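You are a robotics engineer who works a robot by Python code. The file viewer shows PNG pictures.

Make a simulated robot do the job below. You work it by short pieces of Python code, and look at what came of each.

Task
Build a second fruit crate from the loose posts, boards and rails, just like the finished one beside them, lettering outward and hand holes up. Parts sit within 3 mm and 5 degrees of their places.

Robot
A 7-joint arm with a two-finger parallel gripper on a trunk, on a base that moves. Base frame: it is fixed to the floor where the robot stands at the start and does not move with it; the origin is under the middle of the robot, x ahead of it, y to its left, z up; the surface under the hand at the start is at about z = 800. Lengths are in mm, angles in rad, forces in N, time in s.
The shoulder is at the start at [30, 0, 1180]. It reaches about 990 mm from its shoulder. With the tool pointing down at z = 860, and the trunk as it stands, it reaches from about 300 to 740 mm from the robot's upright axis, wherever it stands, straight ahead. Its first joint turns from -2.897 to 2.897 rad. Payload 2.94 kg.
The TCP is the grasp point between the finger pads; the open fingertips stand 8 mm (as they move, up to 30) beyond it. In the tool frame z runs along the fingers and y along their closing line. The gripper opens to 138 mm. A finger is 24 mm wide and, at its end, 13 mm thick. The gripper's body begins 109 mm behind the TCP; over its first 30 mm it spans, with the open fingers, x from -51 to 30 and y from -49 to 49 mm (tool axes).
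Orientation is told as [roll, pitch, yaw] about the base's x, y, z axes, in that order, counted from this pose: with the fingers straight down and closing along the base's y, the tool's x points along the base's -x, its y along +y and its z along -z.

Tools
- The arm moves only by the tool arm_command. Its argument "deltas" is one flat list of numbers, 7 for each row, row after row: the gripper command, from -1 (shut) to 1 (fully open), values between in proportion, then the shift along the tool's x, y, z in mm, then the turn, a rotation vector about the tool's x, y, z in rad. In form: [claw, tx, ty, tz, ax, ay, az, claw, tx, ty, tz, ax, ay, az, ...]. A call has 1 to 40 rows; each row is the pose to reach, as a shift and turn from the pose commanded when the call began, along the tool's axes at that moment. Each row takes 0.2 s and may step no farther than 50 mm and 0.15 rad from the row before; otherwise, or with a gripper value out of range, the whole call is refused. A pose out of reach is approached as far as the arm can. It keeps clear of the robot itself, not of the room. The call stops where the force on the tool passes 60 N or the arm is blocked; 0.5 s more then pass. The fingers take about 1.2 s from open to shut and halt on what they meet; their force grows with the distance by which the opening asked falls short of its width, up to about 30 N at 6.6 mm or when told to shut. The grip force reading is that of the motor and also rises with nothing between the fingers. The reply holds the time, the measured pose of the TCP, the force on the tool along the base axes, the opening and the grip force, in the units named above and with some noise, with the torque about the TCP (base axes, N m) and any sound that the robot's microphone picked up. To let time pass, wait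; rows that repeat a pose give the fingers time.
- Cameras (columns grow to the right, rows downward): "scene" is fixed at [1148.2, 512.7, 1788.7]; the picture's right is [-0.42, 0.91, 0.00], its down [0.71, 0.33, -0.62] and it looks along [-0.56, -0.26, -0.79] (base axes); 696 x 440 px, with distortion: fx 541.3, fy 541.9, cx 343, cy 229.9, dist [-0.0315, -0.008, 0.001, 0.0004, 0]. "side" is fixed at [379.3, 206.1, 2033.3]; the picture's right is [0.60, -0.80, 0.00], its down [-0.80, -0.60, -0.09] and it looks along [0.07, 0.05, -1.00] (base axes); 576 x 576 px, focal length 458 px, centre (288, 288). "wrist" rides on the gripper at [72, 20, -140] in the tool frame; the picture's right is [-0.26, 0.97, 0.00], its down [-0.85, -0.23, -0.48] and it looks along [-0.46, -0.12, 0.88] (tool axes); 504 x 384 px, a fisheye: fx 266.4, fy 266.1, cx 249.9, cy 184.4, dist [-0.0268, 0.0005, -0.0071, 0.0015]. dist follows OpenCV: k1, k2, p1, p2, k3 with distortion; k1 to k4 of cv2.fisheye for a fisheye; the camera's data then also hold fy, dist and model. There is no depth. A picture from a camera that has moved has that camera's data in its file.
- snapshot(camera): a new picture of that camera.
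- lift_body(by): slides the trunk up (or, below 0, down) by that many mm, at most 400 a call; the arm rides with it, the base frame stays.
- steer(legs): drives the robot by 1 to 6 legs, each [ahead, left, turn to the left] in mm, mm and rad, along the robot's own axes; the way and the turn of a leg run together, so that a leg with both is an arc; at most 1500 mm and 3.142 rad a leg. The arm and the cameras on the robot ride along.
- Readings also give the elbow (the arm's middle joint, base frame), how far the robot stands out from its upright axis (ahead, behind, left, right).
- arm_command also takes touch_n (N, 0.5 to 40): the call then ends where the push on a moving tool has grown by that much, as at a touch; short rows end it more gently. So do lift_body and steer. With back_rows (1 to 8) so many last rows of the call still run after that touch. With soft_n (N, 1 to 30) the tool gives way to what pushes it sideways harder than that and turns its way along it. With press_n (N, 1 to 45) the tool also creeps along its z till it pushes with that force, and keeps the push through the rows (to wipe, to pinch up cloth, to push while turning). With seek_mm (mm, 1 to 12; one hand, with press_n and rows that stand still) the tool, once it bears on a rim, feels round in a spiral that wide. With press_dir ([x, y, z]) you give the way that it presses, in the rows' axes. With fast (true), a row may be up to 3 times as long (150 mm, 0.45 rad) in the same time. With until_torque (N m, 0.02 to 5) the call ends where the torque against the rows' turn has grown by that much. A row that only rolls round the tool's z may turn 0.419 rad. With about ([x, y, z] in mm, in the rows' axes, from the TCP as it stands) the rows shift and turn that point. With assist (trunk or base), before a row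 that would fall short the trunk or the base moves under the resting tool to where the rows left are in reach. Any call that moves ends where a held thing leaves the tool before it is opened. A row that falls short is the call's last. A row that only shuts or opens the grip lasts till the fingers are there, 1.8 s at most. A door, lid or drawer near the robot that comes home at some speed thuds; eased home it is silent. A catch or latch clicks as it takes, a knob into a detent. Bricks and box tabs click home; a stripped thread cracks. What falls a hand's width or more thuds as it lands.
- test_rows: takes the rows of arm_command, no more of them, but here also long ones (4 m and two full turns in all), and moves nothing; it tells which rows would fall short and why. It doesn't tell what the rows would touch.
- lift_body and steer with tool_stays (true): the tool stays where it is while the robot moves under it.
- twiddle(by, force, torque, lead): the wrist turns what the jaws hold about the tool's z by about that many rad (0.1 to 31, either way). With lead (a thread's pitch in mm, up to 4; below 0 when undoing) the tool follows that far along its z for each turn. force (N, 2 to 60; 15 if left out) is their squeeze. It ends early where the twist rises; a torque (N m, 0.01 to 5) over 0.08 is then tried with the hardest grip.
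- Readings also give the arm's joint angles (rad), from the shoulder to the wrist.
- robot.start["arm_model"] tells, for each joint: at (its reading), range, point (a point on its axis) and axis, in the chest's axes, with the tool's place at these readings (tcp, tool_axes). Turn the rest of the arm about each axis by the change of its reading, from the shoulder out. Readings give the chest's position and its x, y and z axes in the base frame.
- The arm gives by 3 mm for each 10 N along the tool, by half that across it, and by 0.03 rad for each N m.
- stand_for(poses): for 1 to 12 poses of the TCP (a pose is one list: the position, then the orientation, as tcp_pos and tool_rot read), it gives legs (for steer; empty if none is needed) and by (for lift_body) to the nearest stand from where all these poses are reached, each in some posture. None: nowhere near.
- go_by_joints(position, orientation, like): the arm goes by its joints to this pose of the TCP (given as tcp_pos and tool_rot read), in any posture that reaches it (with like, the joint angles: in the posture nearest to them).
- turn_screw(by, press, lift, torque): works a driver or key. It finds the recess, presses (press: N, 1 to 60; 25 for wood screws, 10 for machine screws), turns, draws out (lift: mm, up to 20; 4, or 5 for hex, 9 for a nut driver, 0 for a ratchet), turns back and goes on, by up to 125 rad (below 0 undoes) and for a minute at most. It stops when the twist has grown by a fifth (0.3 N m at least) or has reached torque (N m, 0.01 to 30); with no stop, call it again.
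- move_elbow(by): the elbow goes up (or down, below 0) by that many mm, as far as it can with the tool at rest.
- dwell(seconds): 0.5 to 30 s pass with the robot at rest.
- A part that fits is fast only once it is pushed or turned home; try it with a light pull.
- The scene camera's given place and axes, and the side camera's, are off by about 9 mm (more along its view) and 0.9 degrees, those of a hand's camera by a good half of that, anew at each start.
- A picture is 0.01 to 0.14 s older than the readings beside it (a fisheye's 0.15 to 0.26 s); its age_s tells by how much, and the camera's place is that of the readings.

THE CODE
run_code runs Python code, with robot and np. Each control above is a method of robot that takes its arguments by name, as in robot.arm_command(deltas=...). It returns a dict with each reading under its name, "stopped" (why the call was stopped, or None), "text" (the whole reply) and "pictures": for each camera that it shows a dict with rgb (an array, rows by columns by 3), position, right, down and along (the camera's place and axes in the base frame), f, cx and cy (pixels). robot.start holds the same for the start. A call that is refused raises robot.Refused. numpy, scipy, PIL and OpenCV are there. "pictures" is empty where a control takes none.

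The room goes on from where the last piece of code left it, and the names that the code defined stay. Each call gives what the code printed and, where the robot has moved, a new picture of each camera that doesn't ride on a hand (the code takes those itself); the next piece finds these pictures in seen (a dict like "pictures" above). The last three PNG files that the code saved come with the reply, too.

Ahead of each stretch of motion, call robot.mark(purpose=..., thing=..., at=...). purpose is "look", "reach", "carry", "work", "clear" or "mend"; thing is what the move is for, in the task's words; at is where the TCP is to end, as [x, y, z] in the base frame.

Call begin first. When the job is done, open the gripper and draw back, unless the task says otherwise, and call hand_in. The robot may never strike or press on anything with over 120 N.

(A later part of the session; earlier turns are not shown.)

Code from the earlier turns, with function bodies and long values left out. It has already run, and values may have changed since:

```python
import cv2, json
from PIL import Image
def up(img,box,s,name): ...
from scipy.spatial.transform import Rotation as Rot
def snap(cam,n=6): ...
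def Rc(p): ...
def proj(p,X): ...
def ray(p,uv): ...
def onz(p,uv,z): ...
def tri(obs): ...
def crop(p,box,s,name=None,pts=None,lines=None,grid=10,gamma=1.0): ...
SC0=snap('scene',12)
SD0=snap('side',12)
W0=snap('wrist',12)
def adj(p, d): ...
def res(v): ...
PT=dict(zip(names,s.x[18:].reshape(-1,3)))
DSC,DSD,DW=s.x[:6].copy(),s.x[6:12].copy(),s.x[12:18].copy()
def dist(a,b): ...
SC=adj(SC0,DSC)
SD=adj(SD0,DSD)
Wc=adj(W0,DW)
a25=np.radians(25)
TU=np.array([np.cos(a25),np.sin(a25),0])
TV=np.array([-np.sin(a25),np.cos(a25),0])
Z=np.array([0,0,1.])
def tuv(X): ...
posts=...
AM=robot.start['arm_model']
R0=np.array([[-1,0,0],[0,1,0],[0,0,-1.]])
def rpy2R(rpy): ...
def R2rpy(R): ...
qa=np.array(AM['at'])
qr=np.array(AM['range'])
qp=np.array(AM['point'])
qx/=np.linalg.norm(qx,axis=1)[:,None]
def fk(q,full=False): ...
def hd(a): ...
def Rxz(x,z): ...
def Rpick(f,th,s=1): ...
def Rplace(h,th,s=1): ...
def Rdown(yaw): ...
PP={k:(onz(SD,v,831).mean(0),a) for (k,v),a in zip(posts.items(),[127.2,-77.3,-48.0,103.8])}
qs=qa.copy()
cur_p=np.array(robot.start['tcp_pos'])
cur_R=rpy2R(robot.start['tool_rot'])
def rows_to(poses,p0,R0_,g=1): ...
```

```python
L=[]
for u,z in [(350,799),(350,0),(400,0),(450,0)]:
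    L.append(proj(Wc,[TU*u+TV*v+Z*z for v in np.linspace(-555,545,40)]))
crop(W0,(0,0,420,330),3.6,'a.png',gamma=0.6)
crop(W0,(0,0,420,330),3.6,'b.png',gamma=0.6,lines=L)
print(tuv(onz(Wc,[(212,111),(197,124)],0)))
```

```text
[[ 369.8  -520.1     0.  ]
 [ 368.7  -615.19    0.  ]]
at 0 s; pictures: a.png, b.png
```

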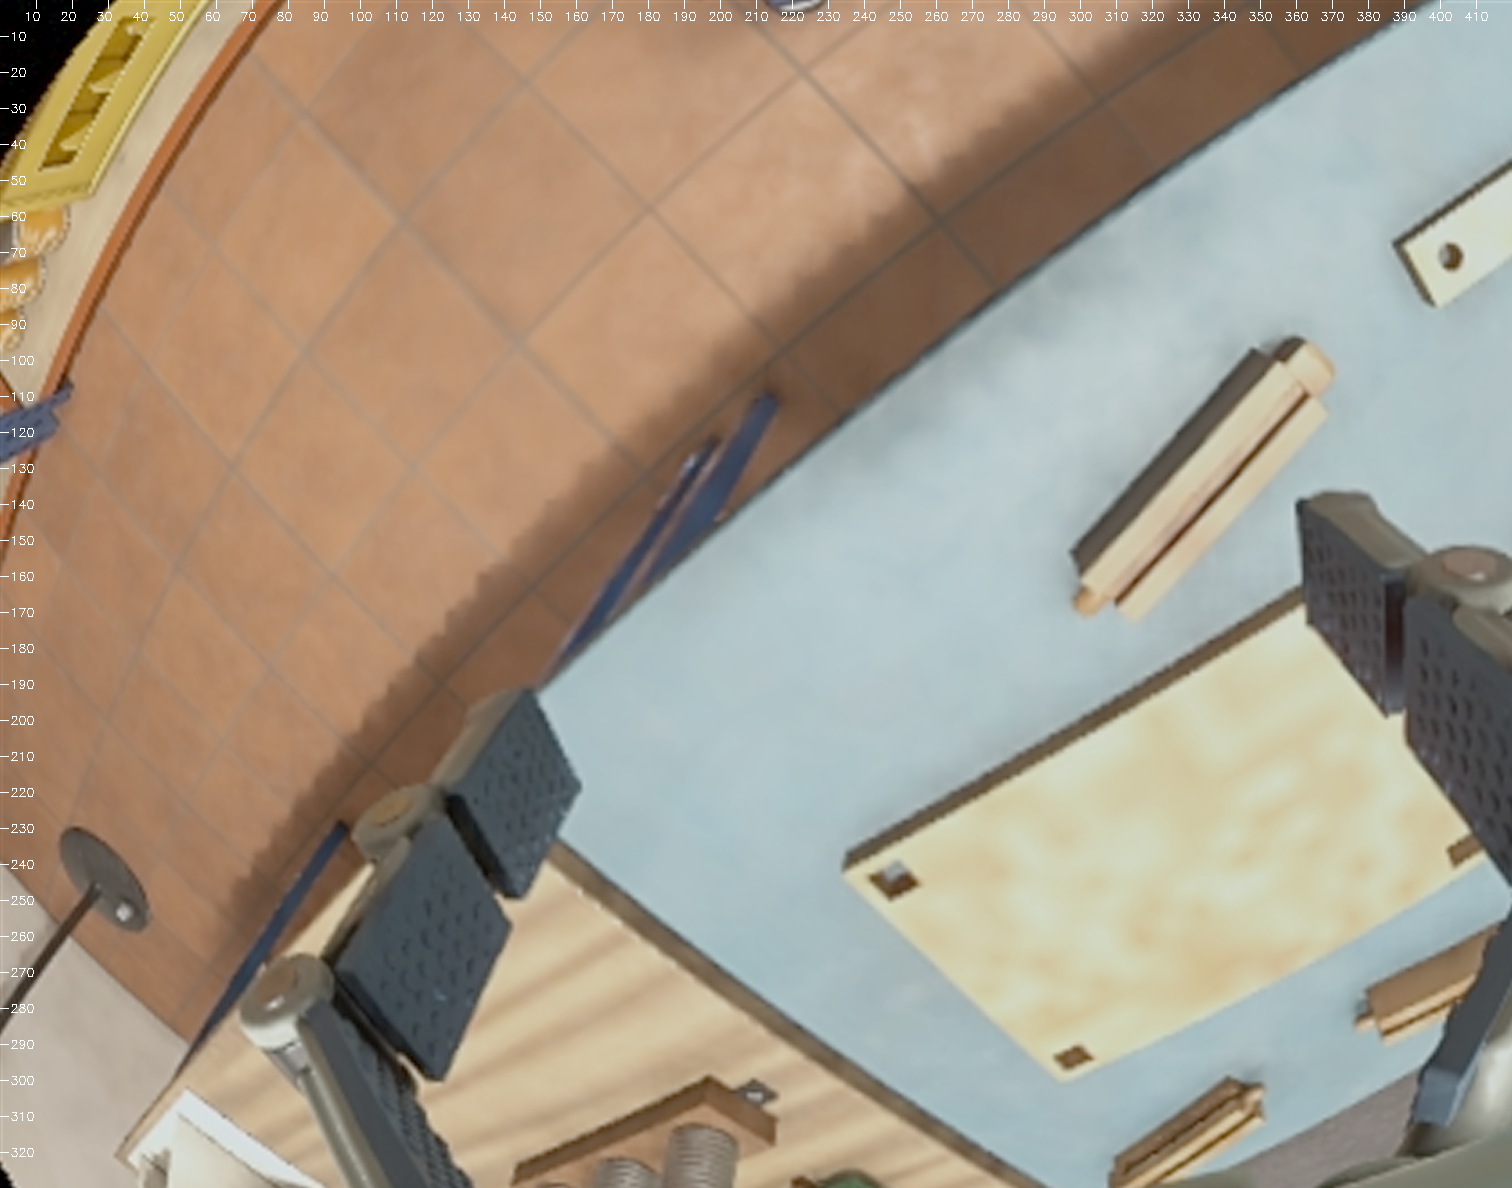

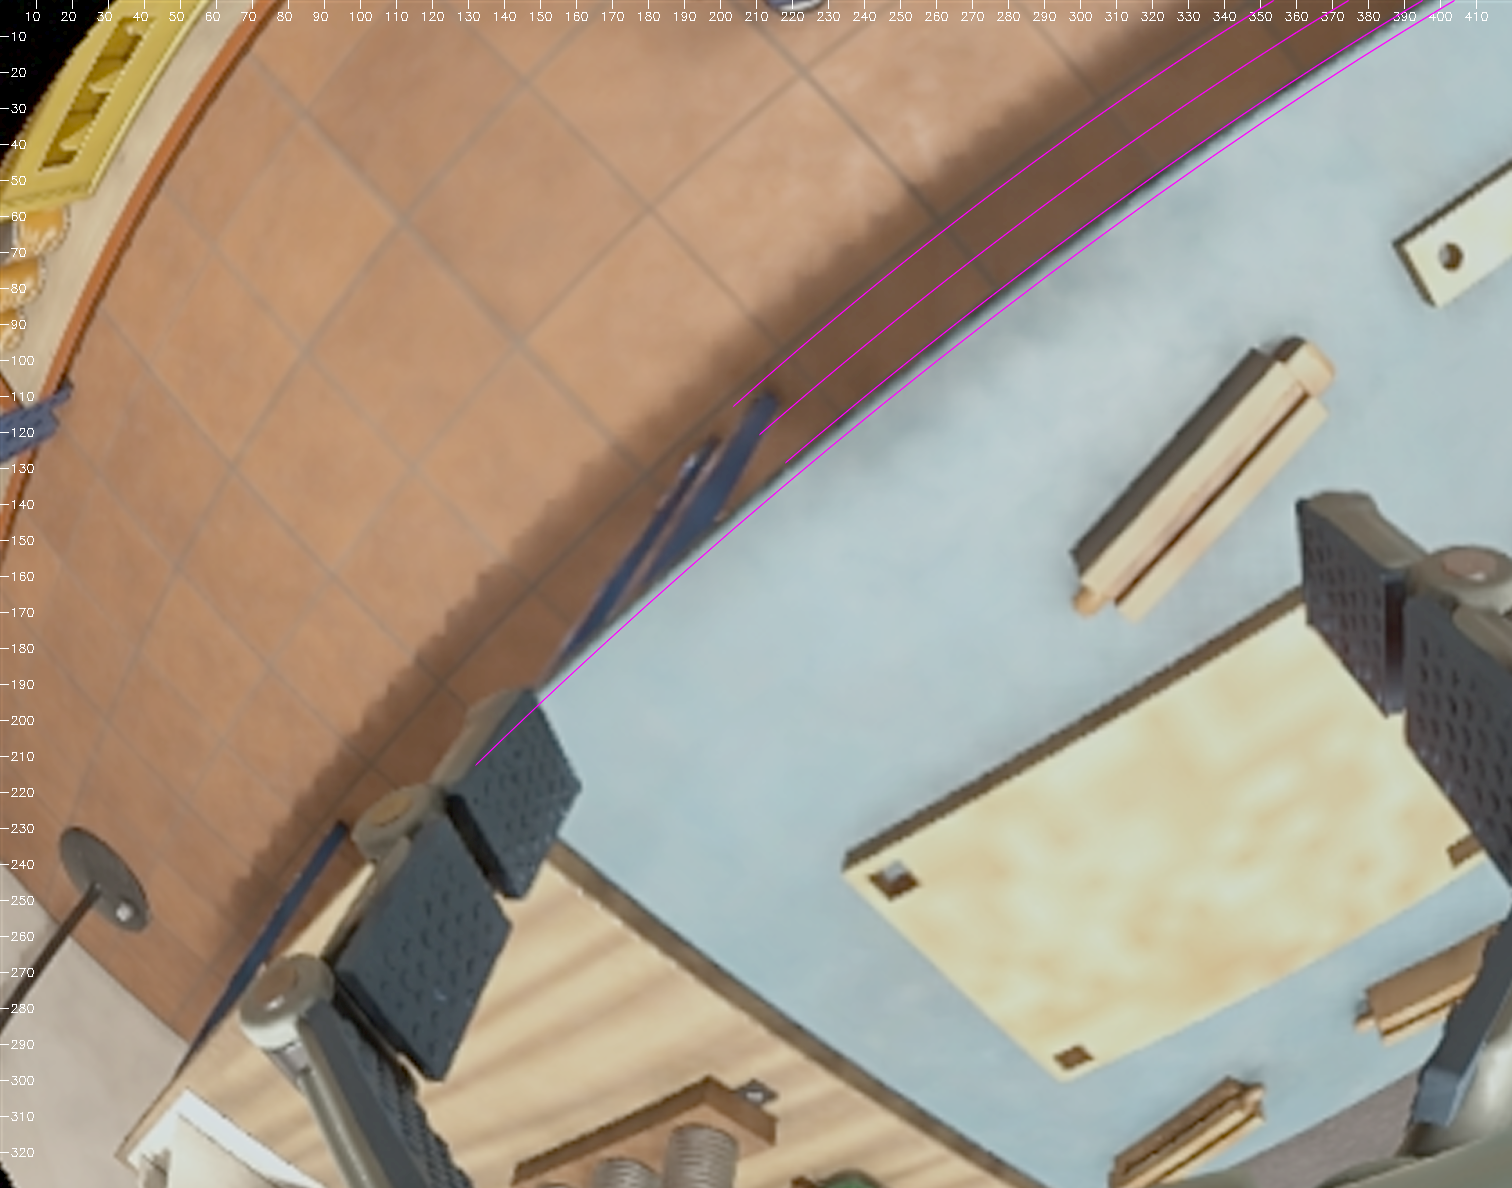

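```python
for i in range(3):
    w=robot.snapshot(camera='wrist'); p=w['pictures']['wrist']; print(list(w.keys()),p['position'],p['along'].round(4).tolist(),p['age_s'])
def ik(p,R,q0,it=300):
    q=q0.copy()
    for i in range(it):
        pp,RR,ps,ax=fk(q,True)
        e=np.r_[(p-pp)/300,Rot.from_matrix(R@RR.T).as_rotvec()]
        J=np.vstack([np.cross(ax,pp-ps).T/300,ax.T])
        n=np.linalg.norm(e); 
        if n>0.2: e=e*0.2/n
        Ji=J.T@np.linalg.inv(J@J.T+1e-4*np.eye(6))
        g=np.zeros(7); g[2]=-q[2]*0.05
        q=np.clip(q+Ji@e+(np.eye(7)-Ji@J)@g,qr[:,0],qr[:,1])
    pp,RR=fk(q); return q,np.linalg.norm(p-pp)+300*np.linalg.norm(Rot.from_matrix(R@RR.T).as_rotvec())
def chk(name,stand,p,R,zc=1180):
    o=TU*stand[0]+TV*stand[1]+Z*zc; Rb=Rot.from_euler('z',stand[2],degrees=True).as_matrix()
    best=None
    for q7 in (-2,0,2):
        q0=qa.copy(); q0[6]=q7
        q,e=ik(Rb.T@(p-o),Rb.T@R,q0,120)
        if best is None or e<best[1]-0.5: best=(q,e)
    print(name,best[0],round(best[1],1))
PU=hd(20.9);PV=hd(110.9)
HH={'NR':PV,'FR':-PU,'FL':-PV,'NL':PU}
S1=(160,-220,25)
for k in 'ACD':
    c,a=PP[k]; chk(k,S1,c-hd(a)*30,Rpick(hd(a),45))
c,a=PP['B']
for th in (45,35,30): chk('B%d'%th,(160,260,25),c-hd(a)*25,Rpick(hd(a),th))
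for k,h in HH.items():
    for dz in (0,80): chk(k,S1,PT['h'+k]+Z*(90+dz)+h*17,Rplace(h,45))
chk('NLflip',S1,PT['hNL']+Z*90+PU*17,Rplace(PU,45,-1))
S3=(160,-20,25)
chk('FL30',S3,PT['hFL']+Z*90-PV*17,Rplace(-PV,30))
```

```text
['stopped', 'text', 'taken', 'pictures'] [ 350.6  -66.  1183.5] [0.4597, -0.124, -0.8794] 0.226
['stopped', 'text', 'taken', 'pictures'] [ 350.6  -66.  1183.5] [0.4597, -0.124, -0.8794] 0.226
['stopped', 'text', 'taken', 'pictures'] [ 350.6  -66.  1183.5] [0.4597, -0.124, -0.8794] 0.226
A [ 0.48  0.92 -0.06  2.16  0.83  0.86  0.02] 0.0
C [-0.04  1.26 -0.07  1.13 -1.05  0.82 -1.07] 0.0
D [0.33 1.39 0.01 0.85 0.85 1.19 1.  ] 0.0
B45 [-0.55  1.82  0.    0.22 -0.58  1.89 -0.92] 188.5
B35 [-0.51  1.49 -0.01  0.52 -0.44  1.56 -0.74] 0.0
B30 [-0.49  1.38 -0.01  0.72 -0.39  1.41 -0.73] 0.0
NR [-0.1   0.71 -0.09  2.24 -1.26  0.76  2.86] 0.0
NR [-0.04  0.48 -0.03  2.28 -1.13  0.88  2.63] 0.0
FR [ 0.57  0.73  0.01  2.18  2.51  0.58 -2.95] 0.0
FR [ 0.59  0.51  0.04  2.21  2.29  0.43 -2.71] 0.0
FL [ 0.31  0.99  0.03  1.5   0.88  1.07 -2.39] 0.0
FL [ 0.3   0.83  0.02  1.53  0.84  1.16 -2.29] 0.0
NL [-0.05  1.02  0.06  1.43  0.07  1.47 -3.  ] 1.5
NL [-0.06  0.86  0.04  1.46  0.09  1.59 -3.  ] 1.2
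NLflip [-0.1   1.02 -0.02  1.43  0.12  1.48  0.09] 0.0
FL30 [ 0.65  1.39  0.01  0.79  0.81  1.67 -2.37] 0.0
at 0 s; pictures: none, as the robot has not moved
```

```python
ST=dict(last=robot.start)
def upd(r):
    if 'tcp_pos' in r: ST['last']=r
    return r
def pose(): r=ST['last']; return np.array(r['tcp_pos'],float), rpy2R(r['tool_rot'])
def brief(r):
    print({k:r[k] for k in ('stopped','t','tcp_pos','tool_rot','ft_force','ft_torque','width','finger_force','joint angles') if k in r})
    ex=[l for l in r['text'].split('\n') if not any(l.startswith(k) for k in ('t:','tcp_pos','tool_rot','ft_force:','ft_torque','width','finger_force','joint angles','elbow','trunk','robot x','stands out','chest'))]
    if ex: print(ex)
def leg_to(u,v,head):
    x,y,h=ST['last']['robot x, y, heading']; tgt=TU*u+TV*v; d=tgt[:2]-[x,y]; th=np.radians(head)-h
    a=-(h+th/2); c,s=np.cos(a),np.sin(a); l=np.array([c*d[0]-s*d[1],s*d[0]+c*d[1]])/np.sinc(th/2/np.pi)
    return [float(l[0]),float(l[1]),float(th)]
c,a=PP['A']
robot.mark(purpose='reach',thing='near post',at=[float(x) for x in c-hd(a)*30])
leg=leg_to(155,-230,25); print(leg)
r=upd(robot.steer(legs=[leg])); print(r['text'])
x,y,h=r['robot x, y, heading']; print(tuv([x,y,0]),np.degrees(h))
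W1=snap('wrist',8); W1['tcp']=pose()
crop(W1,(0,0,504,384),3,'a.png',grid=20)
```

```text
[202.13912292560602, -194.55096588771045, 0.4373323129985824]
t: 2.4
tcp_pos: [656.8, -41.1, 1044.2]
tool_rot: [-0.001, 0.001, 0.438]
ft_force: [-0.6, 0.1, 0.3]
ft_torque: [0.06, -0.03, 0.02]
width: 137.8
finger_force: 0.1
joint angles: [0.236, 0.237, 0.023, 2.054, -0.007, 0.85, -0.208]
elbow: [375.6, -106.9, 1521.3]
trunk travel left (down, up): [-400.0, 54.0]
robot x, y, heading: [235.0, -140.9, 0.434]
stands out: [475.0, 283.0, 283.0, 283.0]
chest position: [235.9, -140.0, 1179.3]
chest axes: [[0.9066, 0.422, 0.0003], [-0.422, 0.9066, -0.0001], [-0.0003, 0.0, 1.0]]
[[ 153.44 -227.01    0.  ]] 24.86636830867773
at 2 s; pictures: scene, side, a.png
```

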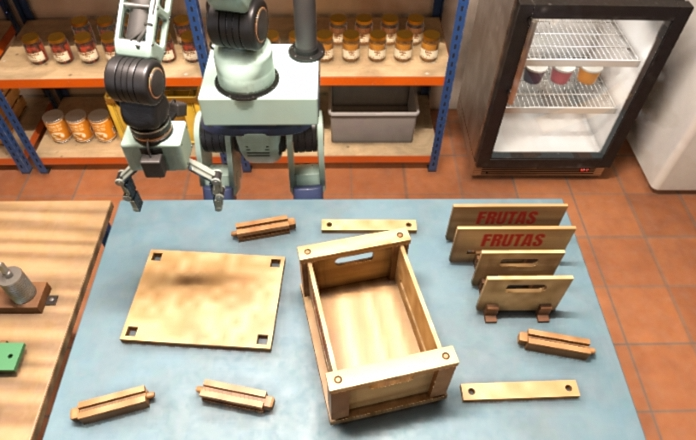

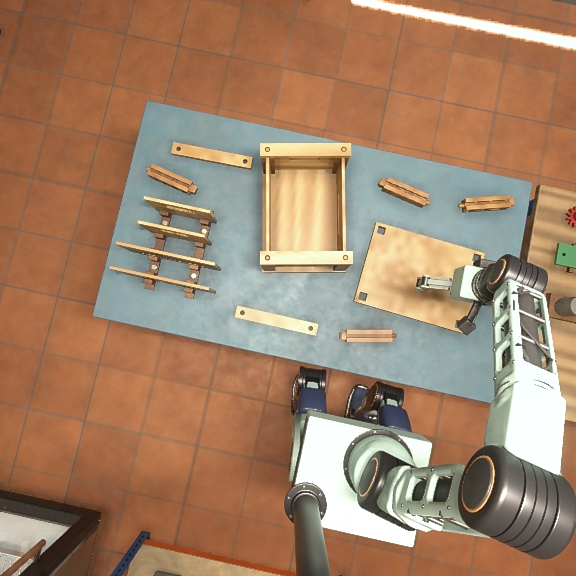

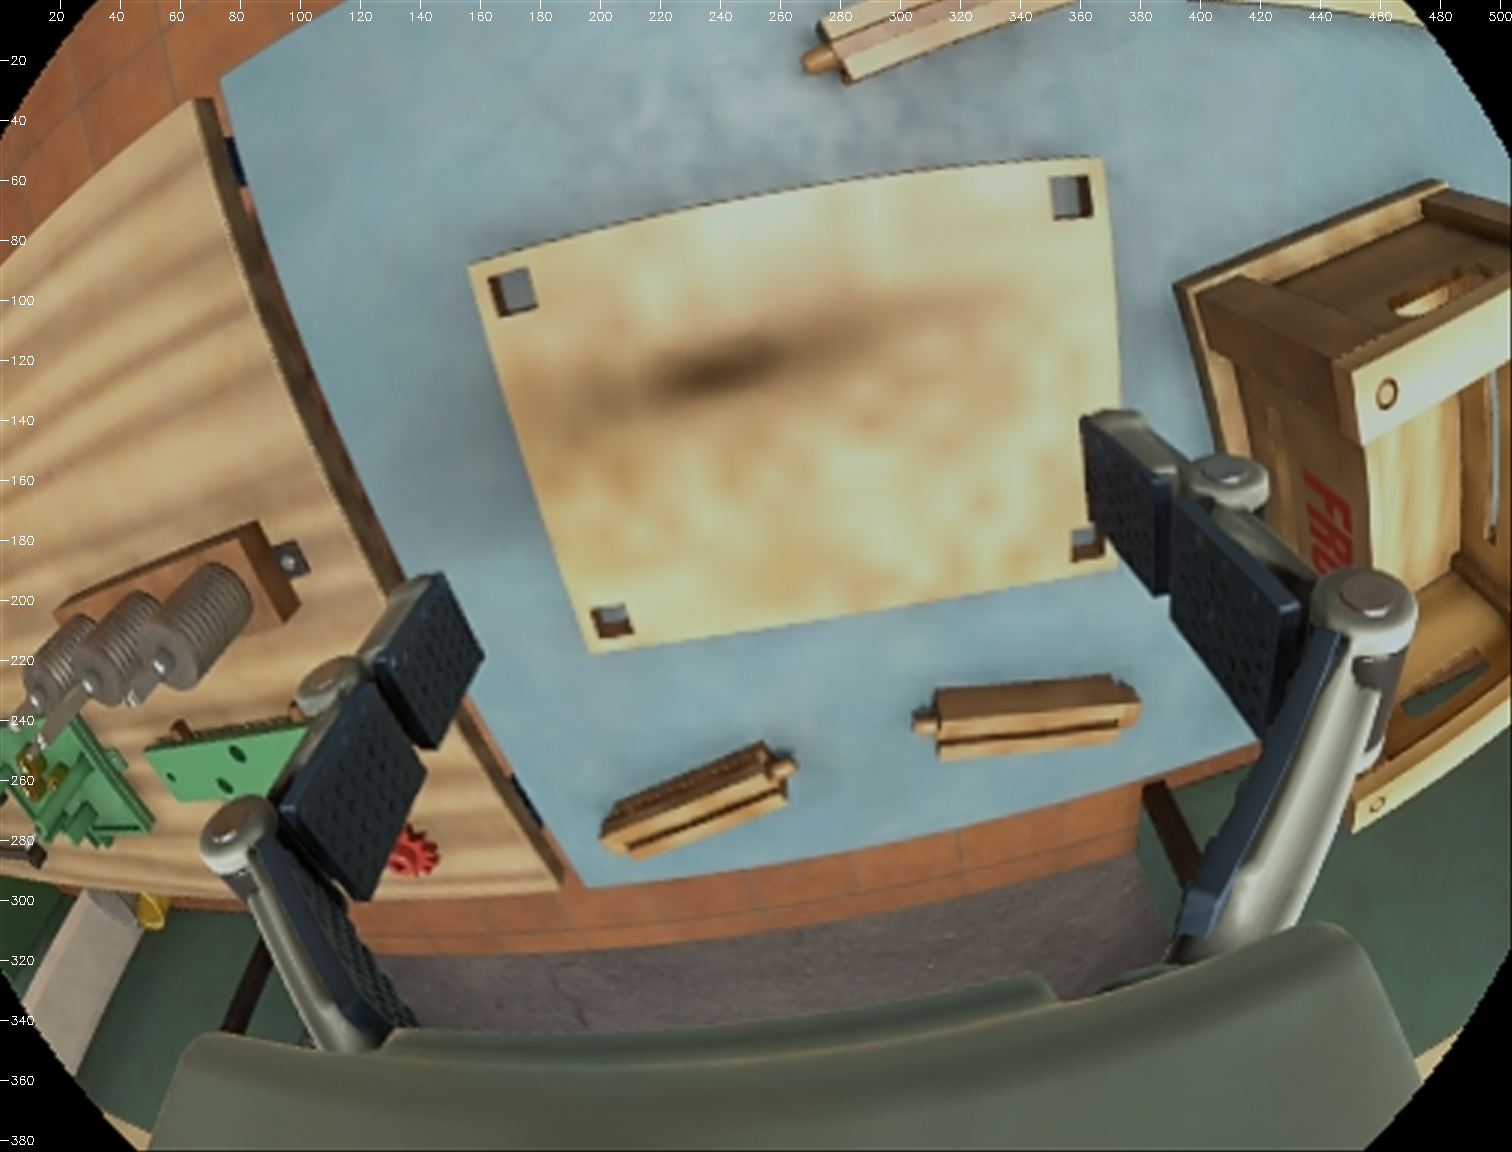

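```python
W0['tcp']=(np.array(robot.start['tcp_pos']),rpy2R(robot.start['tool_rot']))
for W in (W0,W1):
    p,R=W['tcp']; print(R.T@(W['position']-p),(Rc(W)@R).round(4).tolist())
from scipy.ndimage import map_coordinates, gaussian_filter
DIM=dict(pL=307.4,pW=226.4,pT=12.,hx=187.5,hy=268.,hs=21.,w=32.,H=120.,gw=10.,gd=8.,ts=20.,tl=12.,pr=6.,pl=14.,rL=226.,rW=32.,rT=10.,rr=7.,bL=251.,bS=171.,bH=118.,bT=8.,zt=799.)
E3=np.eye(3)
def box_edges(lo,hi):
    out=[]; lo=np.array(lo,float); hi=np.array(hi,float)
    for a in range(3):
        b,c=(a+1)%3,(a+2)%3
        for sb in (-1,1):
            for sc in (-1,1):
                p=lo.copy(); p[b]=hi[b] if sb>0 else lo[b]; p[c]=hi[c] if sc>0 else lo[c]; q=p.copy(); q[a]=hi[a]
                out.append((p,q,sb*E3[b],sc*E3[c]))
    return out
def ring(pts,n1):
    return [(np.array(pts[i],float),np.array(pts[(i+1)%len(pts)],float),n1,n1) for i in range(len(pts))]
def shape(kind,D):
    if kind=='plate':  # origin: top centre; x short, y long
        lo=(-D['pW']/2,-D['pL']/2,-D['pT']); hi=(D['pW']/2,D['pL']/2,0); E=box_edges(lo,hi); h=D['hs']/2
        for sx in (-1,1):
            for sy in (-1,1):
                x,y=sx*D['hx']/2,sy*D['hy']/2; E+=ring([(x-h,y-h,0),(x+h,y-h,0),(x+h,y+h,0),(x-h,y+h,0)],Z)
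        return E,[(lo,hi)]
    if kind=='post':  # origin: shoulder centre; z up; grooves on +x,+y
        w=D['w']/2; g=D['gw']/2; d=w-D['gd']; H=D['H']
        P=[(-w,-w),(w,-w),(w,-g),(d,-g),(d,g),(w,g),(w,w),(g,w),(g,d),(-g,d),(-g,w),(-w,w)]
        P=np.array(P); n=len(P); E=[]; N=[]
        for i in range(n):
            t=P[(i+1)%n]-P[i]; t=t/np.linalg.norm(t); N.append(np.array([t[1],-t[0],0]))
        for i in range(n):
            if i not in (3,4,8,9): E.append((np.r_[P[i],0],np.r_[P[i],H],N[i-1],N[i]))
            if i not in (2,3,4,7,8,9):
                E.append((np.r_[P[i],0],np.r_[P[(i+1)%n],0],N[i],-Z)); E.append((np.r_[P[i],H],np.r_[P[(i+1)%n],H],N[i],Z))
        t=D['ts']/2
        E+=box_edges((-t,-t,-D['tl']*0.6),(t,t,0))[8:]
        r=D['pr']*0.85
        B=[((-w,-w,0),(d,d,H)),((-w,-w,0),(w,-g,H)),((-w,-w,0),(-g,w,H)),((g,g,0),(w,w,H)),((-t,-t,-D['tl']),(t,t,0)),((-r,-r,H),(r,r,H+D['pl']))]
        return E,B
    if kind=='rail':  # origin: bottom centre; x long
        lo=(-D['rL']/2,-D['rW']/2,0); hi=(D['rL']/2,D['rW']/2,D['rT']); E=box_edges(lo,hi)
        for sx in (-1,1):
            E+=ring([(sx*D['hx']/2+D['rr']*np.cos(a),D['rr']*np.sin(a),D['rT']) for a in np.arange(12)*np.pi/6],Z)
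        return E,[(lo,hi)]
    if kind in('long','short'):  # origin: bottom centre; x long, y thick
        L=D['bL'] if kind=='long' else D['bS']
        lo=(-L/2,-D['bT']/2,0); hi=(L/2,D['bT']/2,D['bH']); return box_edges(lo,hi),[(lo,hi)]
def Rz(a): return Rot.from_euler('z',a,degrees=True).as_matrix()
def occluded(C,X,objs,D,eps=0.6,grow=0.):
    occ=np.zeros(len(X),bool)
    for o in objs.values():
        c=o['R'].T@(C-o['p']); x=(X-o['p'])@o['R']; d=x-c; L=np.linalg.norm(d,axis=1); d=np.where(np.abs(d)<1e-9,1e-9,d)
        for lo,hi in (o['boxes'] if 'boxes' in o else shape(o['kind'],D)[1]):
            t1=(np.array(lo)+0.05-c)/d; t2=(np.array(hi)-0.05-c)/d
            tn=np.minimum(t1,t2).max(1); tf=np.maximum(t1,t2).min(1)
            occ|=(tn<tf)&(tn<1-eps/L)&(tf>0)
    return occ
def samples(cam,objs,D,which=None,step=2.5):
    S=[]; C=cam['position']
    for name,o in objs.items():
        if 'boxes' in o: continue
        E,_=shape(o['kind'],D)
        for j,(a,b,n1,n2) in enumerate(E):
            A=o['R']@a+o['p']; B=o['R']@b+o['p']; v=o['R'].T@(C-(A+B)/2)
            if v@n1<=0 and v@n2<=0: continue
            uv=proj(cam,[A,B]); l=np.linalg.norm(uv[0]-uv[1])
            if l<0.7: continue
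            n=max(1,int(min(l,600)/step)); m=min(1.5/l,0.5) if l>4 else 0.5
            ts=m+(1-2*m)*(np.arange(n)+0.5)/n
            for t in ts: S.append((name,j,t,A+(B-A)*t,(B-A)/np.linalg.norm(B-A)))
    if not S: return []
    X=np.array([s[3] for s in S]); T=np.array([s[4] for s in S]); uv=proj(cam,X); tt=proj(cam,X+T*0.5)-uv; tt/=np.linalg.norm(tt,axis=1)[:,None]+1e-12
    h,w=cam['rgb'].shape[:2]
    ok=(uv[:,0]>4)&(uv[:,0]<w-5)&(uv[:,1]>4)&(uv[:,1]<h-5)&~occluded(C,X,objs,D)
    if cam.get('model')=='fisheye': ok&=np.hypot(uv[:,0]-cam['cx'],uv[:,1]-cam['cy'])<270
    if 'mask' in cam: ok&=cam['mask'][np.clip(uv[:,1].round().astype(int),0,h-1),np.clip(uv[:,0].round().astype(int),0,w-1)]==0
    return [dict(o=S[i][0],j=S[i][1],t=S[i][2],uv=uv[i],n=np.array([-tt[i,1],tt[i,0]])) for i in np.where(ok)[0]]
def match(cam,S,rad,which,minsep=2.2,ming=5):
    if not S: return []
    img=cam['rgb'].astype(float); uv=np.array([s['uv'] for s in S]); n=np.array([s['n'] for s in S]); key=np.array([hash((s['o'],s['j'])) for s in S])
    ss=np.arange(-rad-1,rad+1.01,0.25); tv=np.stack([n[:,1],-n[:,0]],1); prof=0
    for k in (-1,0,1):
        P=uv[:,None,:]+n[:,None,:]*ss[None,:,None]+k*tv[:,None,:]*0.8
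        prof=prof+np.stack([map_coordinates(img[...,c],[P[...,1],P[...,0]],order=1,mode='nearest') for c in range(3)],-1)/3
    g=np.linalg.norm(prof[:,4:]-prof[:,:-4],axis=2); s2=ss[2:-2]; out=[]
    for i,s in enumerate(S):
        if s['o'] not in which: continue
        d=uv-uv[i]; near=(key!=key[i])&(np.abs(d@tv[i])<2)&(np.abs(n@n[i])>0.93); off=d[near]@n[i]
        if len(off) and np.abs(off).min()<minsep: continue
        hi=min([rad]+[o/2 for o in off if o>0]); lo=max([-rad]+[o/2 for o in off if o<0])
        gi=g[i]; c=[k for k in range(2,len(gi)-2) if gi[k]>=gi[k-1] and gi[k]>gi[k+1] and lo<=s2[k]<=hi and gi[k]>ming]
        if not c: continue
        k=max(c,key=lambda k:gi[k]*np.exp(-0.5*(s2[k]/rad)**2))
        a,b=max(k-4,0),min(k+5,len(gi)); wt=np.clip(gi[a:b]-0.6*gi[k],0,None); e=(wt*s2[a:b]).sum()/wt.sum()
        out.append(dict(s,m=uv[i]+n[i]*e,g=gi[k]))
    return out
def overlay(cam,objs,D,box=None,s=3,name=None,gamma=1):
    S=samples(cam,objs,D,step=1.5); h,w=cam['rgb'].shape[:2]; box=box or (0,0,w,h)
    im=crop(cam,box,s,grid=20,gamma=gamma)
    for q in S: cv2.circle(im,(int((q['uv'][0]-box[0])*s*16),int((q['uv'][1]-box[1])*s*16)),14,(255,0,255),-1,cv2.LINE_AA,4)
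    if name: Image.fromarray(im).save(name)
    return im
def lying(c,a,zt):  # foot toward a; +y groove up, +x groove = f x Z
    f=hd(a); R=np.stack([np.cross(f,Z),Z,-f],1); return dict(kind='post',R=R,p=np.r_[c[:2],zt+16]+f*60)
OB={}
pc=np.mean([PT['h'+k] for k in HH],0); OB['plate']=dict(kind='plate',R=Rz(20.9),p=pc)
for k in 'ABCD': OB[k]=lying(PP[k][0],PP[k][1],799)
print(np.linalg.det(OB['A']['R']))
def between(a,b,kind,z):
    d=PT[a]-PT[b]; return dict(kind=kind,R=Rz(np.degrees(np.arctan2(d[1],d[0]))),p=np.r_[((PT[a]+PT[b])/2)[:2],z])
OB['r1']=between('r1L','r1R','rail',799); OB['r2']=between('r2L','r2R','rail',799)
for k,kind in (('L1','long'),('L2','long'),('S1','short'),('S2','short')): OB[k]=between(k+'L',k+'R',kind,921.4-118)
OB['mrN']=between('pNL','pNR','rail',937); OB['mrF']=between('pFL','pFR','rail',937)
mc=np.mean([PT['p'+k] for k in HH],0); OB['mbody']=dict(R=Rz(37.45),p=np.r_[mc[:2],799],boxes=[((-154,-113,0),(154,113,132))])
m=np.zeros((384,504),np.uint8)
cv2.fillPoly(m,[np.array([(356,134),(384,132),(400,148),(426,148),(428,172),(450,185),(476,192),(476,220),(440,305),(480,365),(504,384),(0,384),(60,342),(105,342),(64,285),(66,265),(96,245),(98,222),(120,212),(138,187),(152,188),(166,219),(150,252),(124,304),(142,338),(390,316),(395,290),(414,248),(360,175)])],1)
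MASK_OPEN=m; W0['mask']=m; W1['mask']=m
overlay(adj(W1,DW),OB,DIM,name='a.png'); overlay(adj(W0,DW),OB,DIM,box=(220,0,504,350),s=4,name='b.png'); overlay(SC,OB,DIM,box=(60,190,610,440),s=3,name='c.png');
```

```text
[  74.     21.04 -139.68] [[-0.2607, 0.9654, 0.0008], [-0.8489, -0.2289, -0.4764], [-0.4597, -0.1249, 0.8793]]
[  73.99   20.42 -140.05] [[-0.2634, 0.9647, -0.001], [-0.848, -0.2321, -0.4764], [-0.4599, -0.1246, 0.8792]]
1.0
at 2 s; pictures: a.png, b.png, c.png
```

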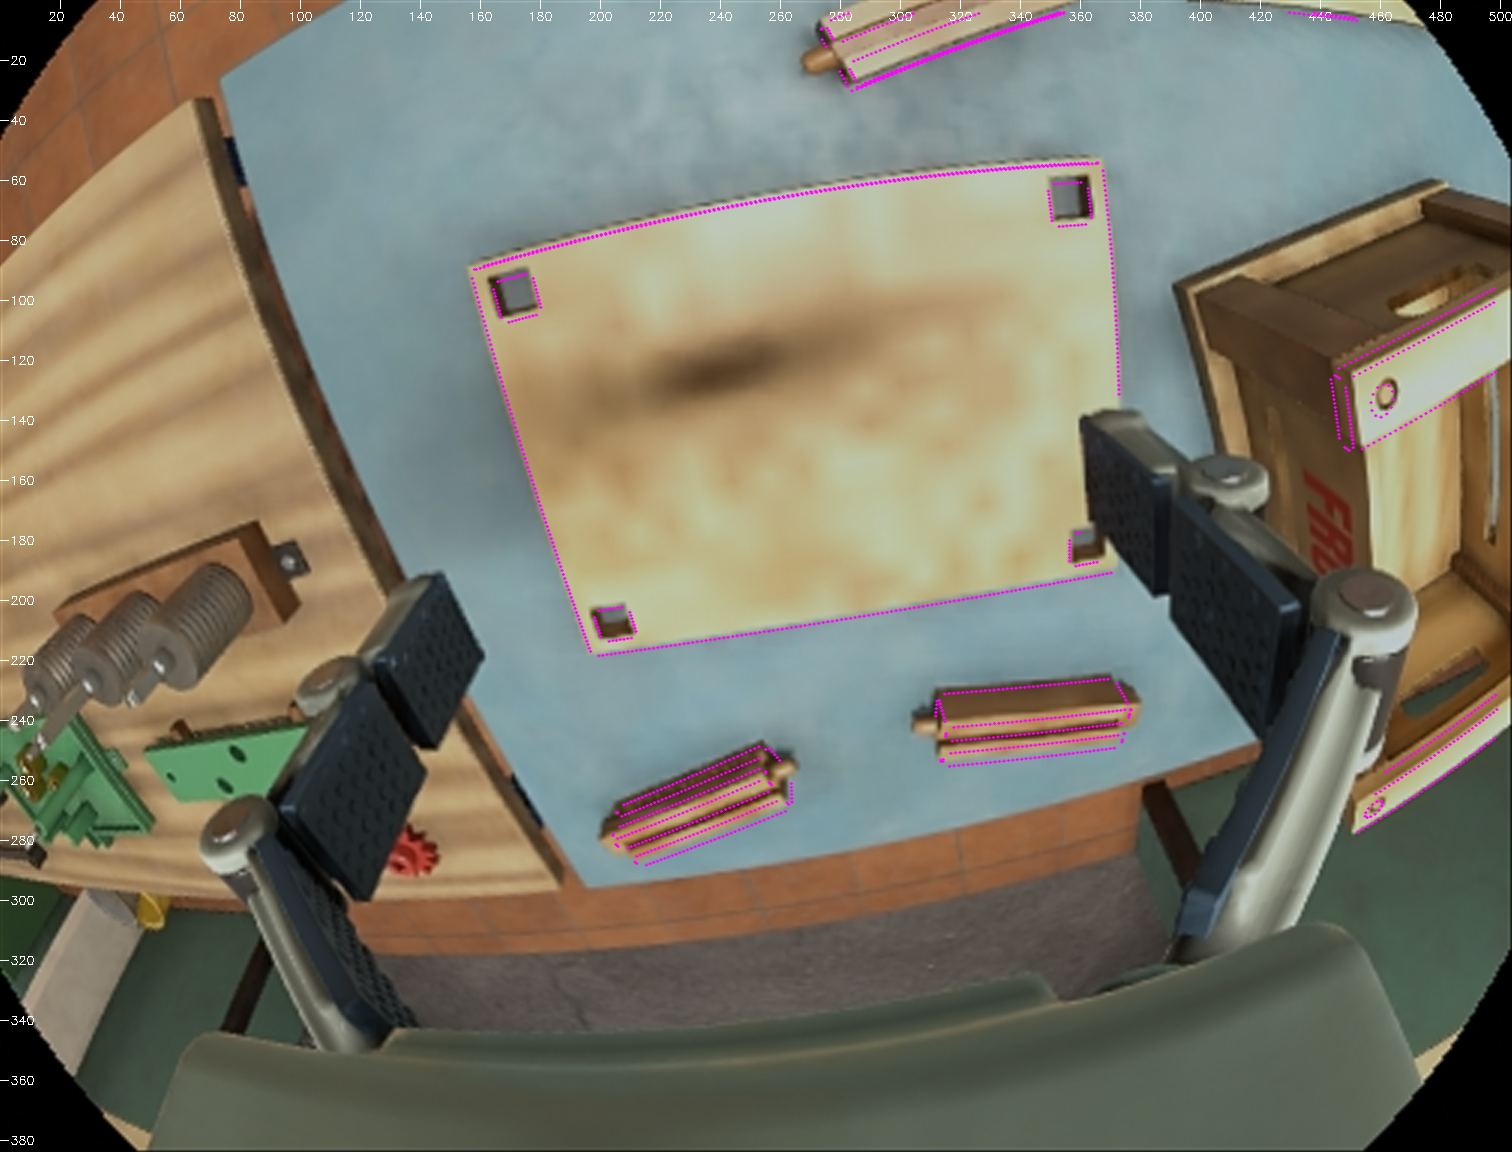

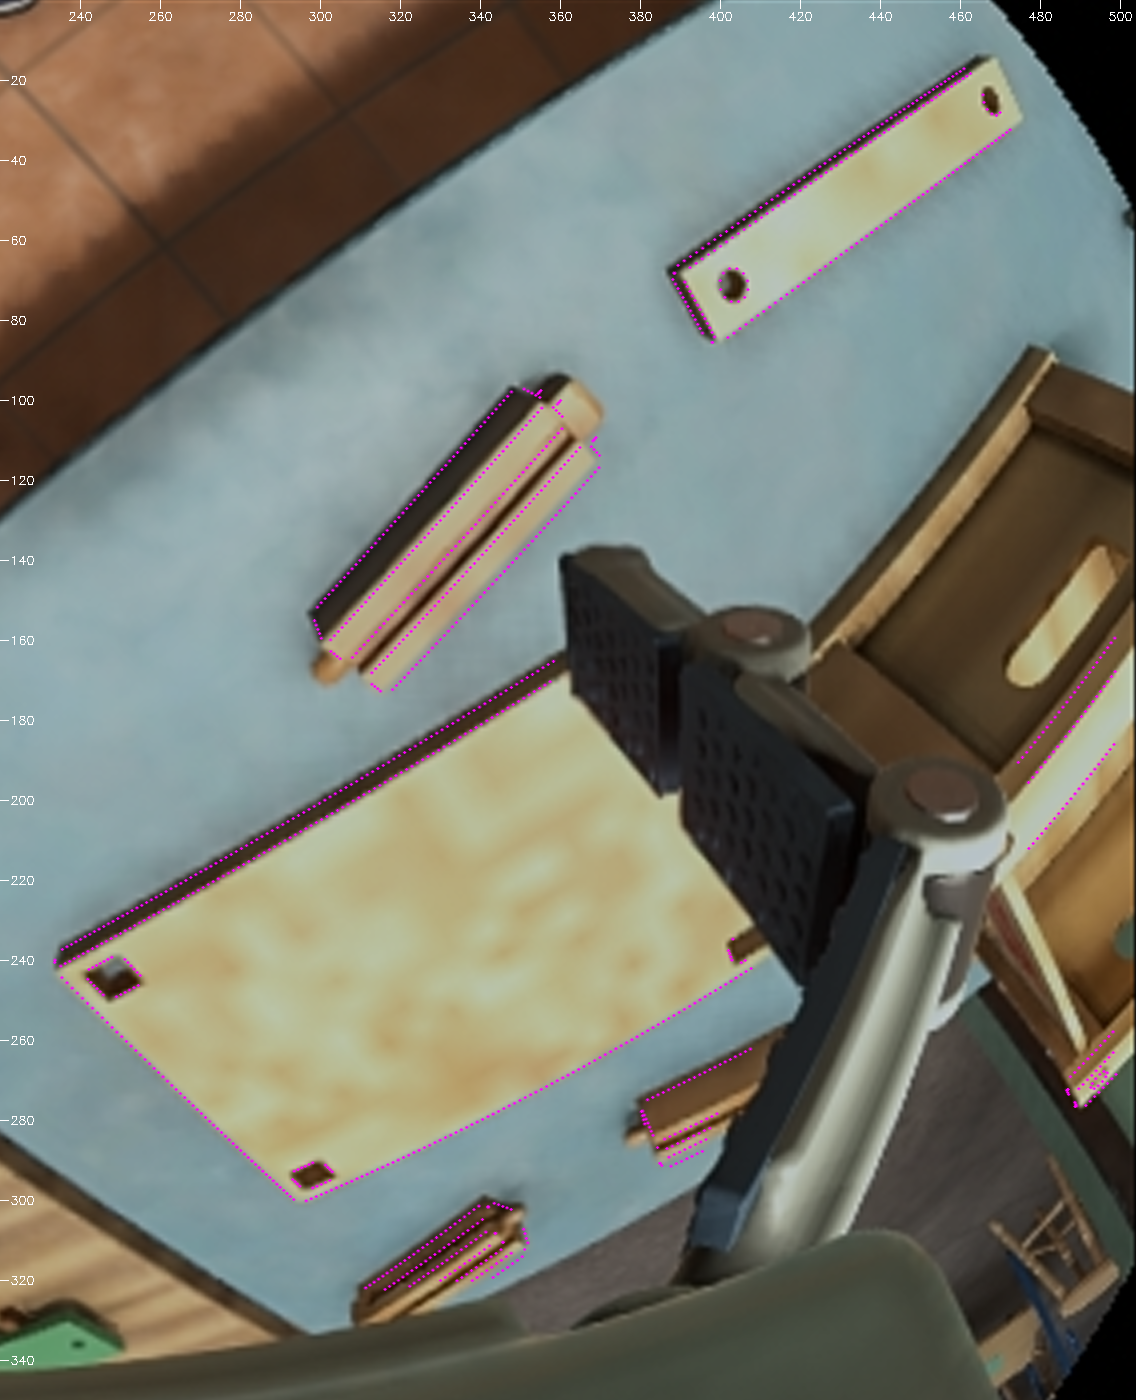

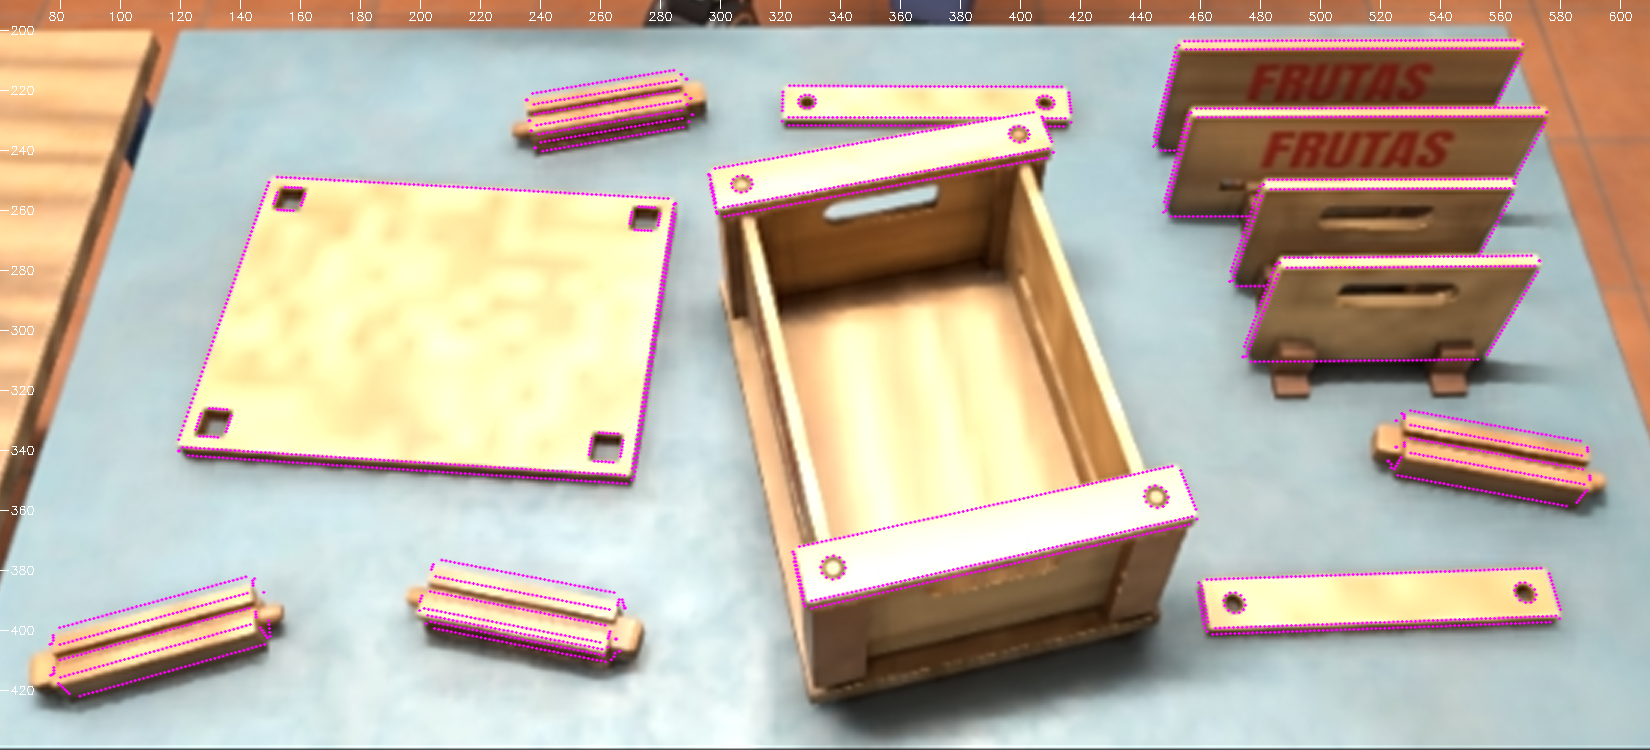

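```python
import copy,time
CAL=dict(sc=DSC.copy(),sd=DSD.copy(),wr=DW.copy())
VIEWS={'sc0':dict(img=SC0,cal='sc',objs=None),'sd0':dict(img=SD0,cal='sd',objs=None),'w0':dict(img=W0,cal='wr',d=np.zeros(6)),'w1':dict(img=W1,cal='wr',d=np.zeros(6))}
# objects that lie on the table: z tied to the table height
ZOFF={'plate':lambda D:D['pT'],'post':lambda D:D['w']/2,'rail':lambda D:0}
for k in ('plate','A','B','C','D','r1','r2'): OB[k]['tab']=True
for v in VIEWS.values(): v['objs']=list(OB)
def vcam(v,C=None,d=None):
    c=adj(v['img'],(C or CAL)[v['cal']])
    if 'd' in v: c=adj(c,v['d'] if d is None else d)
    return c
def EA(kind,D):
    E,_=shape(kind,D); return np.array([e[0] for e in E]),np.array([e[1] for e in E])
def fit(views,free,dims=(),cal=(),rads=(3,2,1.5,1.2),vsig=(0.6,0.001),use=None,verbose=True,sig=0.35,minsep=2.2):
    # free: {obj: 6 sigmas (world xyz mm, world rot rad); 0 = fixed}
    global DIM
    P=[]
    for c in cal:
        s=0.55 if c=='wr' else 1
        for i in range(6): P.append(('cal',c,i,CAL[c][i],0,([4,4,7][i] if i<3 else 0.009)*s,1 if i<3 else 0.001))
    for n in views:
        if 'd' in VIEWS[n] and vsig:
            vs=VIEWS[n].get('vsig',vsig)
            for i in range(6): P.append(('v',n,i,VIEWS[n]['d'][i],0,vs[i//3],1 if i<3 else 0.001))
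    for o,sg in free.items():
        for i in range(6):
            if sg[i]: P.append(('o',o,i,0,0,sg[i],1 if i<3 else 0.001))
    for d in dims: P.append(('d',d,0,DIM[d],DIM[d],5,1))
    x=np.array([p[3] for p in P],float); mu=np.array([p[4] for p in P],float); sg=np.array([p[5] for p in P],float); sc=np.array([p[6] for p in P],float)
    def state(x):
        C={k:v.copy() for k,v in CAL.items()}; D=dict(DIM); dv={n:VIEWS[n]['d'].copy() for n in views if 'd' in VIEWS[n]}; do={o:np.zeros(6) for o in free}
        for p,val in zip(P,x):
            if p[0]=='cal': C[p[1]][p[2]]=val
            elif p[0]=='v': dv[p[1]][p[2]]=val
            elif p[0]=='o': do[p[1]][p[2]]=val
            else: D[p[1]]=val
        O={}
        for k,o in OB.items():
            o=dict(o)
            if k in do: o['p']=o['p']+do[k][:3]; o['R']=Rot.from_rotvec(do[k][3:]).as_matrix()@o['R']
            if o.get('tab'): o['p']=np.r_[o['p'][:2],D['zt']+ZOFF[o['kind']](D)]
            O[k]=o
        return C,D,dv,O,{n:vcam(VIEWS[n],C,dv.get(n)) for n in views}
    for rad in rads:
        C,D,dv,O,cams=state(x); G=[]
        for n in views:
            ob={k:O[k] for k in VIEWS[n]['objs'] if k in O}
            M=match(cams[n],samples(cams[n],ob,D),rad,[k for k in (use or ob) if k not in VIEWS[n].get('skip',())],minsep=minsep)
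            for o in set(m['o'] for m in M):
                mm=[m for m in M if m['o']==o]
                j=np.array([m['j'] for m in mm]); cnt=np.bincount(j)[j]
                G.append((n,o,j,np.array([m['t'] for m in mm]),np.array([m['m'] for m in mm]),np.array([m['n'] for m in mm]),np.sqrt(np.minimum(1,8/cnt))))
        def raw(x):
            C,D,dv,O,cams=state(x); EE={}; r=[]
            for n,o,j,t,m,nn,w in G:
                k=O[o]['kind']
                if k not in EE: EE[k]=EA(k,D) if dims else EA0[k]
                A,B=EE[k]; X=(A[j]+(B[j]-A[j])*t[:,None])@O[o]['R'].T+O[o]['p']
                r.append(((proj(cams[n],X)-m)*nn).sum(1))
            return np.concatenate(r)
        EA0={k:EA(k,D) for k in ('plate','post','rail','long','short')}
        W=np.concatenate([g[6] for g in G]); r=raw(x)
        J=np.stack([(raw(x+np.eye(len(x))[i]*sc[i]*0.1)-r)/(sc[i]*0.1) for i in range(len(x))],1); dx=np.zeros(len(x))
        for it in range(12):
            e=r+J@dx; w=W/sig/np.sqrt(1+(e/max(0.4,rad/4))**2)
            A=np.vstack([J*w[:,None],np.diag(1/sg)]); b=np.r_[-r*w,(mu-x)/sg]
            dx=np.linalg.lstsq(A*sc,b,rcond=None)[0]*sc
        x=x+dx
    cov=np.linalg.inv((A*sc).T@(A*sc)); sd=np.sqrt(np.diag(cov))*sc
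    C,D,dv,O,cams=state(x); CAL.update(C); DIM.update(D); OB.update(O)
    for n in dv: VIEWS[n]['d']=dv[n]
    if verbose:
        e=raw(x); i=0; st={}
        for g in G: st.setdefault(g[0],[]).append('%s %d %.2f'%(g[1],len(g[2]),np.median(np.abs(e[i:i+len(g[2])])))); i+=len(g[2])
        for n in st: print(n,st[n],(VIEWS[n]['d']*[1,1,1,1e3,1e3,1e3]) if 'd' in VIEWS[n] else '')
        for c in cal: print(c,CAL[c]*[1,1,1,1e3,1e3,1e3],'+-',np.array([s for p,s in zip(P,sd) if p[:2]==('cal',c)])*[1,1,1,1e3,1e3,1e3])
        if dims: print({p[1]:(round(float(v),2),round(float(s),2)) for p,v,s in zip(P,x,sd) if p[0]=='d'})
        for o in free:
            ax=OB[o]['R'][:,0] if not(OB[o]['kind']=='post' and abs(OB[o]['R'][2,2])<0.5) else -OB[o]['R'][:,2]
            print(o,OB[o]['p'],'yaw %.2f'%np.degrees(np.arctan2(ax[1],ax[0])),'up',OB[o]['R'][:,2].round(4).tolist(),'+-',np.array([s/p[6] for p,s in zip(P,sd) if p[:2]==('o',o)]))
FLAT=(10,10,0,0,0,0.1); FLATZ=(10,10,10,0,0,0.1); FULL=(10,10,10,0.1,0.1,0.1)
t0=time.time()
fr={k:FLAT for k in ('plate','A','B','C','D','r1','r2')}; fr.update({k:FLATZ for k in ('mrN','mrF')}); fr.update({k:FULL for k in ('L1','L2','S1','S2')})
fit(list(VIEWS),fr,dims=['zt','pL','pW','pT','hx','hy','hs','w','H','gw','rL','rW','rT','rr','bL','bS','bH','bT'],cal=['sc','sd','wr'],rads=(3,2.5,2,1.5,1.2))
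print(time.time()-t0)
overlay(vcam(VIEWS['w1']),OB,DIM,box=(140,0,504,300),s=4,name='a.png'); overlay(vcam(VIEWS['sc0']),OB,DIM,box=(60,190,610,440),s=3,name='c.png');
```

```text
sc0 ['A 154 0.32', 'r1 113 0.39', 'mrF 166 1.49', 'L2 114 0.73', 'S2 111 1.14', 'L1 104 0.40', 'r2 169 1.14', 'C 151 0.44', 'S1 85 0.89', 'plate 263 0.32', 'D 92 0.69', 'B 135 0.37', 'mrN 145 0.30'] 
sd0 ['A 58 0.24', 'r1 98 0.32', 'mrF 72 1.44', 'L2 122 0.41', 'S2 90 0.42', 'L1 48 0.11', 'r2 63 0.80', 'C 66 0.40', 'S1 95 0.26', 'plate 128 0.33', 'D 92 0.36', 'B 63 0.35', 'mrN 72 0.59'] 
w0 ['A 174 0.17', 'r1 139 0.38', 'mrF 10 0.99', 'plate 230 0.27', 'D 29 0.26', 'C 60 0.24', 'mrN 43 1.31'] [-0.13 -0.5  -0.86 -0.21  0.04  0.17]
w1 ['A 39 0.89', 'r1 4 1.19', 'mrF 60 1.49', 'plate 222 0.98', 'D 123 0.48', 'C 161 0.34', 'mrN 90 1.71'] [ 0.03  0.55  1.01  0.11 -0.41 -0.42]
sc [ -0.14 -10.73   4.81  10.27   9.98   3.31] +- [2.2  1.82 3.25 0.66 1.79 2.17]
sd [ 1.73 -1.21 -2.27 -8.55  4.39 -6.46] +- [1.64 1.85 3.35 1.21 0.93 2.73]
wr [-1.29  0.67  6.08 -2.29 -9.07 -6.03] +- [1.57 1.59 2.05 1.01 1.6  2.46]
{'zt': (796.1, 2.25), 'pL': (305.05, 0.93), 'pW': (224.86, 0.7), 'pT': (17.56, 0.17), 'hx': (186.53, 0.56), 'hy': (266.97, 0.81), 'hs': (20.66, 0.13), 'w': (31.83, 0.12), 'H': (119.89, 0.38), 'gw': (9.2, 0.13), 'rL': (222.69, 0.68), 'rW': (32.36, 0.15), 'rT': (13.42, 0.14), 'rr': (6.47, 0.06), 'bL': (248.22, 0.83), 'bS': (167.63, 0.61), 'bH': (117.55, 0.63), 'bT': (7.99, 0.16)}
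plate [703.4   -0.77 813.66] yaw 20.88 up [0.0, 0.0, 1.0] +- [1.62 1.54 2.76]
A [457.6   63.87 812.02] yaw 127.32 up [0.6063, -0.7952, 0.0] +- [1.43 1.4  3.34]
B [522.23 638.74 812.02] yaw -77.03 up [-0.2244, 0.9745, 0.0] +- [1.63 1.71 3.95]
C [1014.21  -71.5   812.02] yaw -48.76 up [-0.6593, 0.7519, 0.0] +- [2.23 2.06 3.52]
D [852.51 225.18 812.02] yaw 103.47 up [0.2329, -0.9725, 0.0] +- [1.67 1.53 3.54]
r1 [377.9  235.23 796.1 ] yaw 114.42 up [0.0, 0.0, 1.0] +- [1.36 1.33 2.97]
r2 [630.76 651.88 796.1 ] yaw 116.27 up [0.0, 0.0, 1.0] +- [1.68 1.75 3.08]
mrN [541.06 266.01 935.44] yaw 127.41 up [0.0, 0.0, 1.0] +- [1.29 1.25 2.1  3.04]
mrF [752.34 428.41 935.3 ] yaw 127.48 up [0.0, 0.0, 1.0] +- [1.53 1.47 2.11 3.01]
L1 [286.02 522.79 804.24] yaw 115.06 up [0.0085, 0.0011, 1.0] +- [1.73 1.68 2.32 4.48 6.33 3.82]
L2 [344.15 549.08 804.57] yaw 114.92 up [-0.0032, -0.0046, 1.0] +- [1.59 1.65 2.3  3.48 3.67 3.28]
S1 [400.29 575.44 805.12] yaw 114.98 up [-0.0006, -0.0035, 1.0] +- [1.58 1.66 2.3  4.3  3.81 3.6 ]
S2 [456.39 601.78 805.14] yaw 114.99 up [0.0022, -0.0047, 1.0] +- [1.59 1.67 2.29 4.22 3.48 3.67]
6.3045570850372314
at 2 s; pictures: a.png, c.png
```

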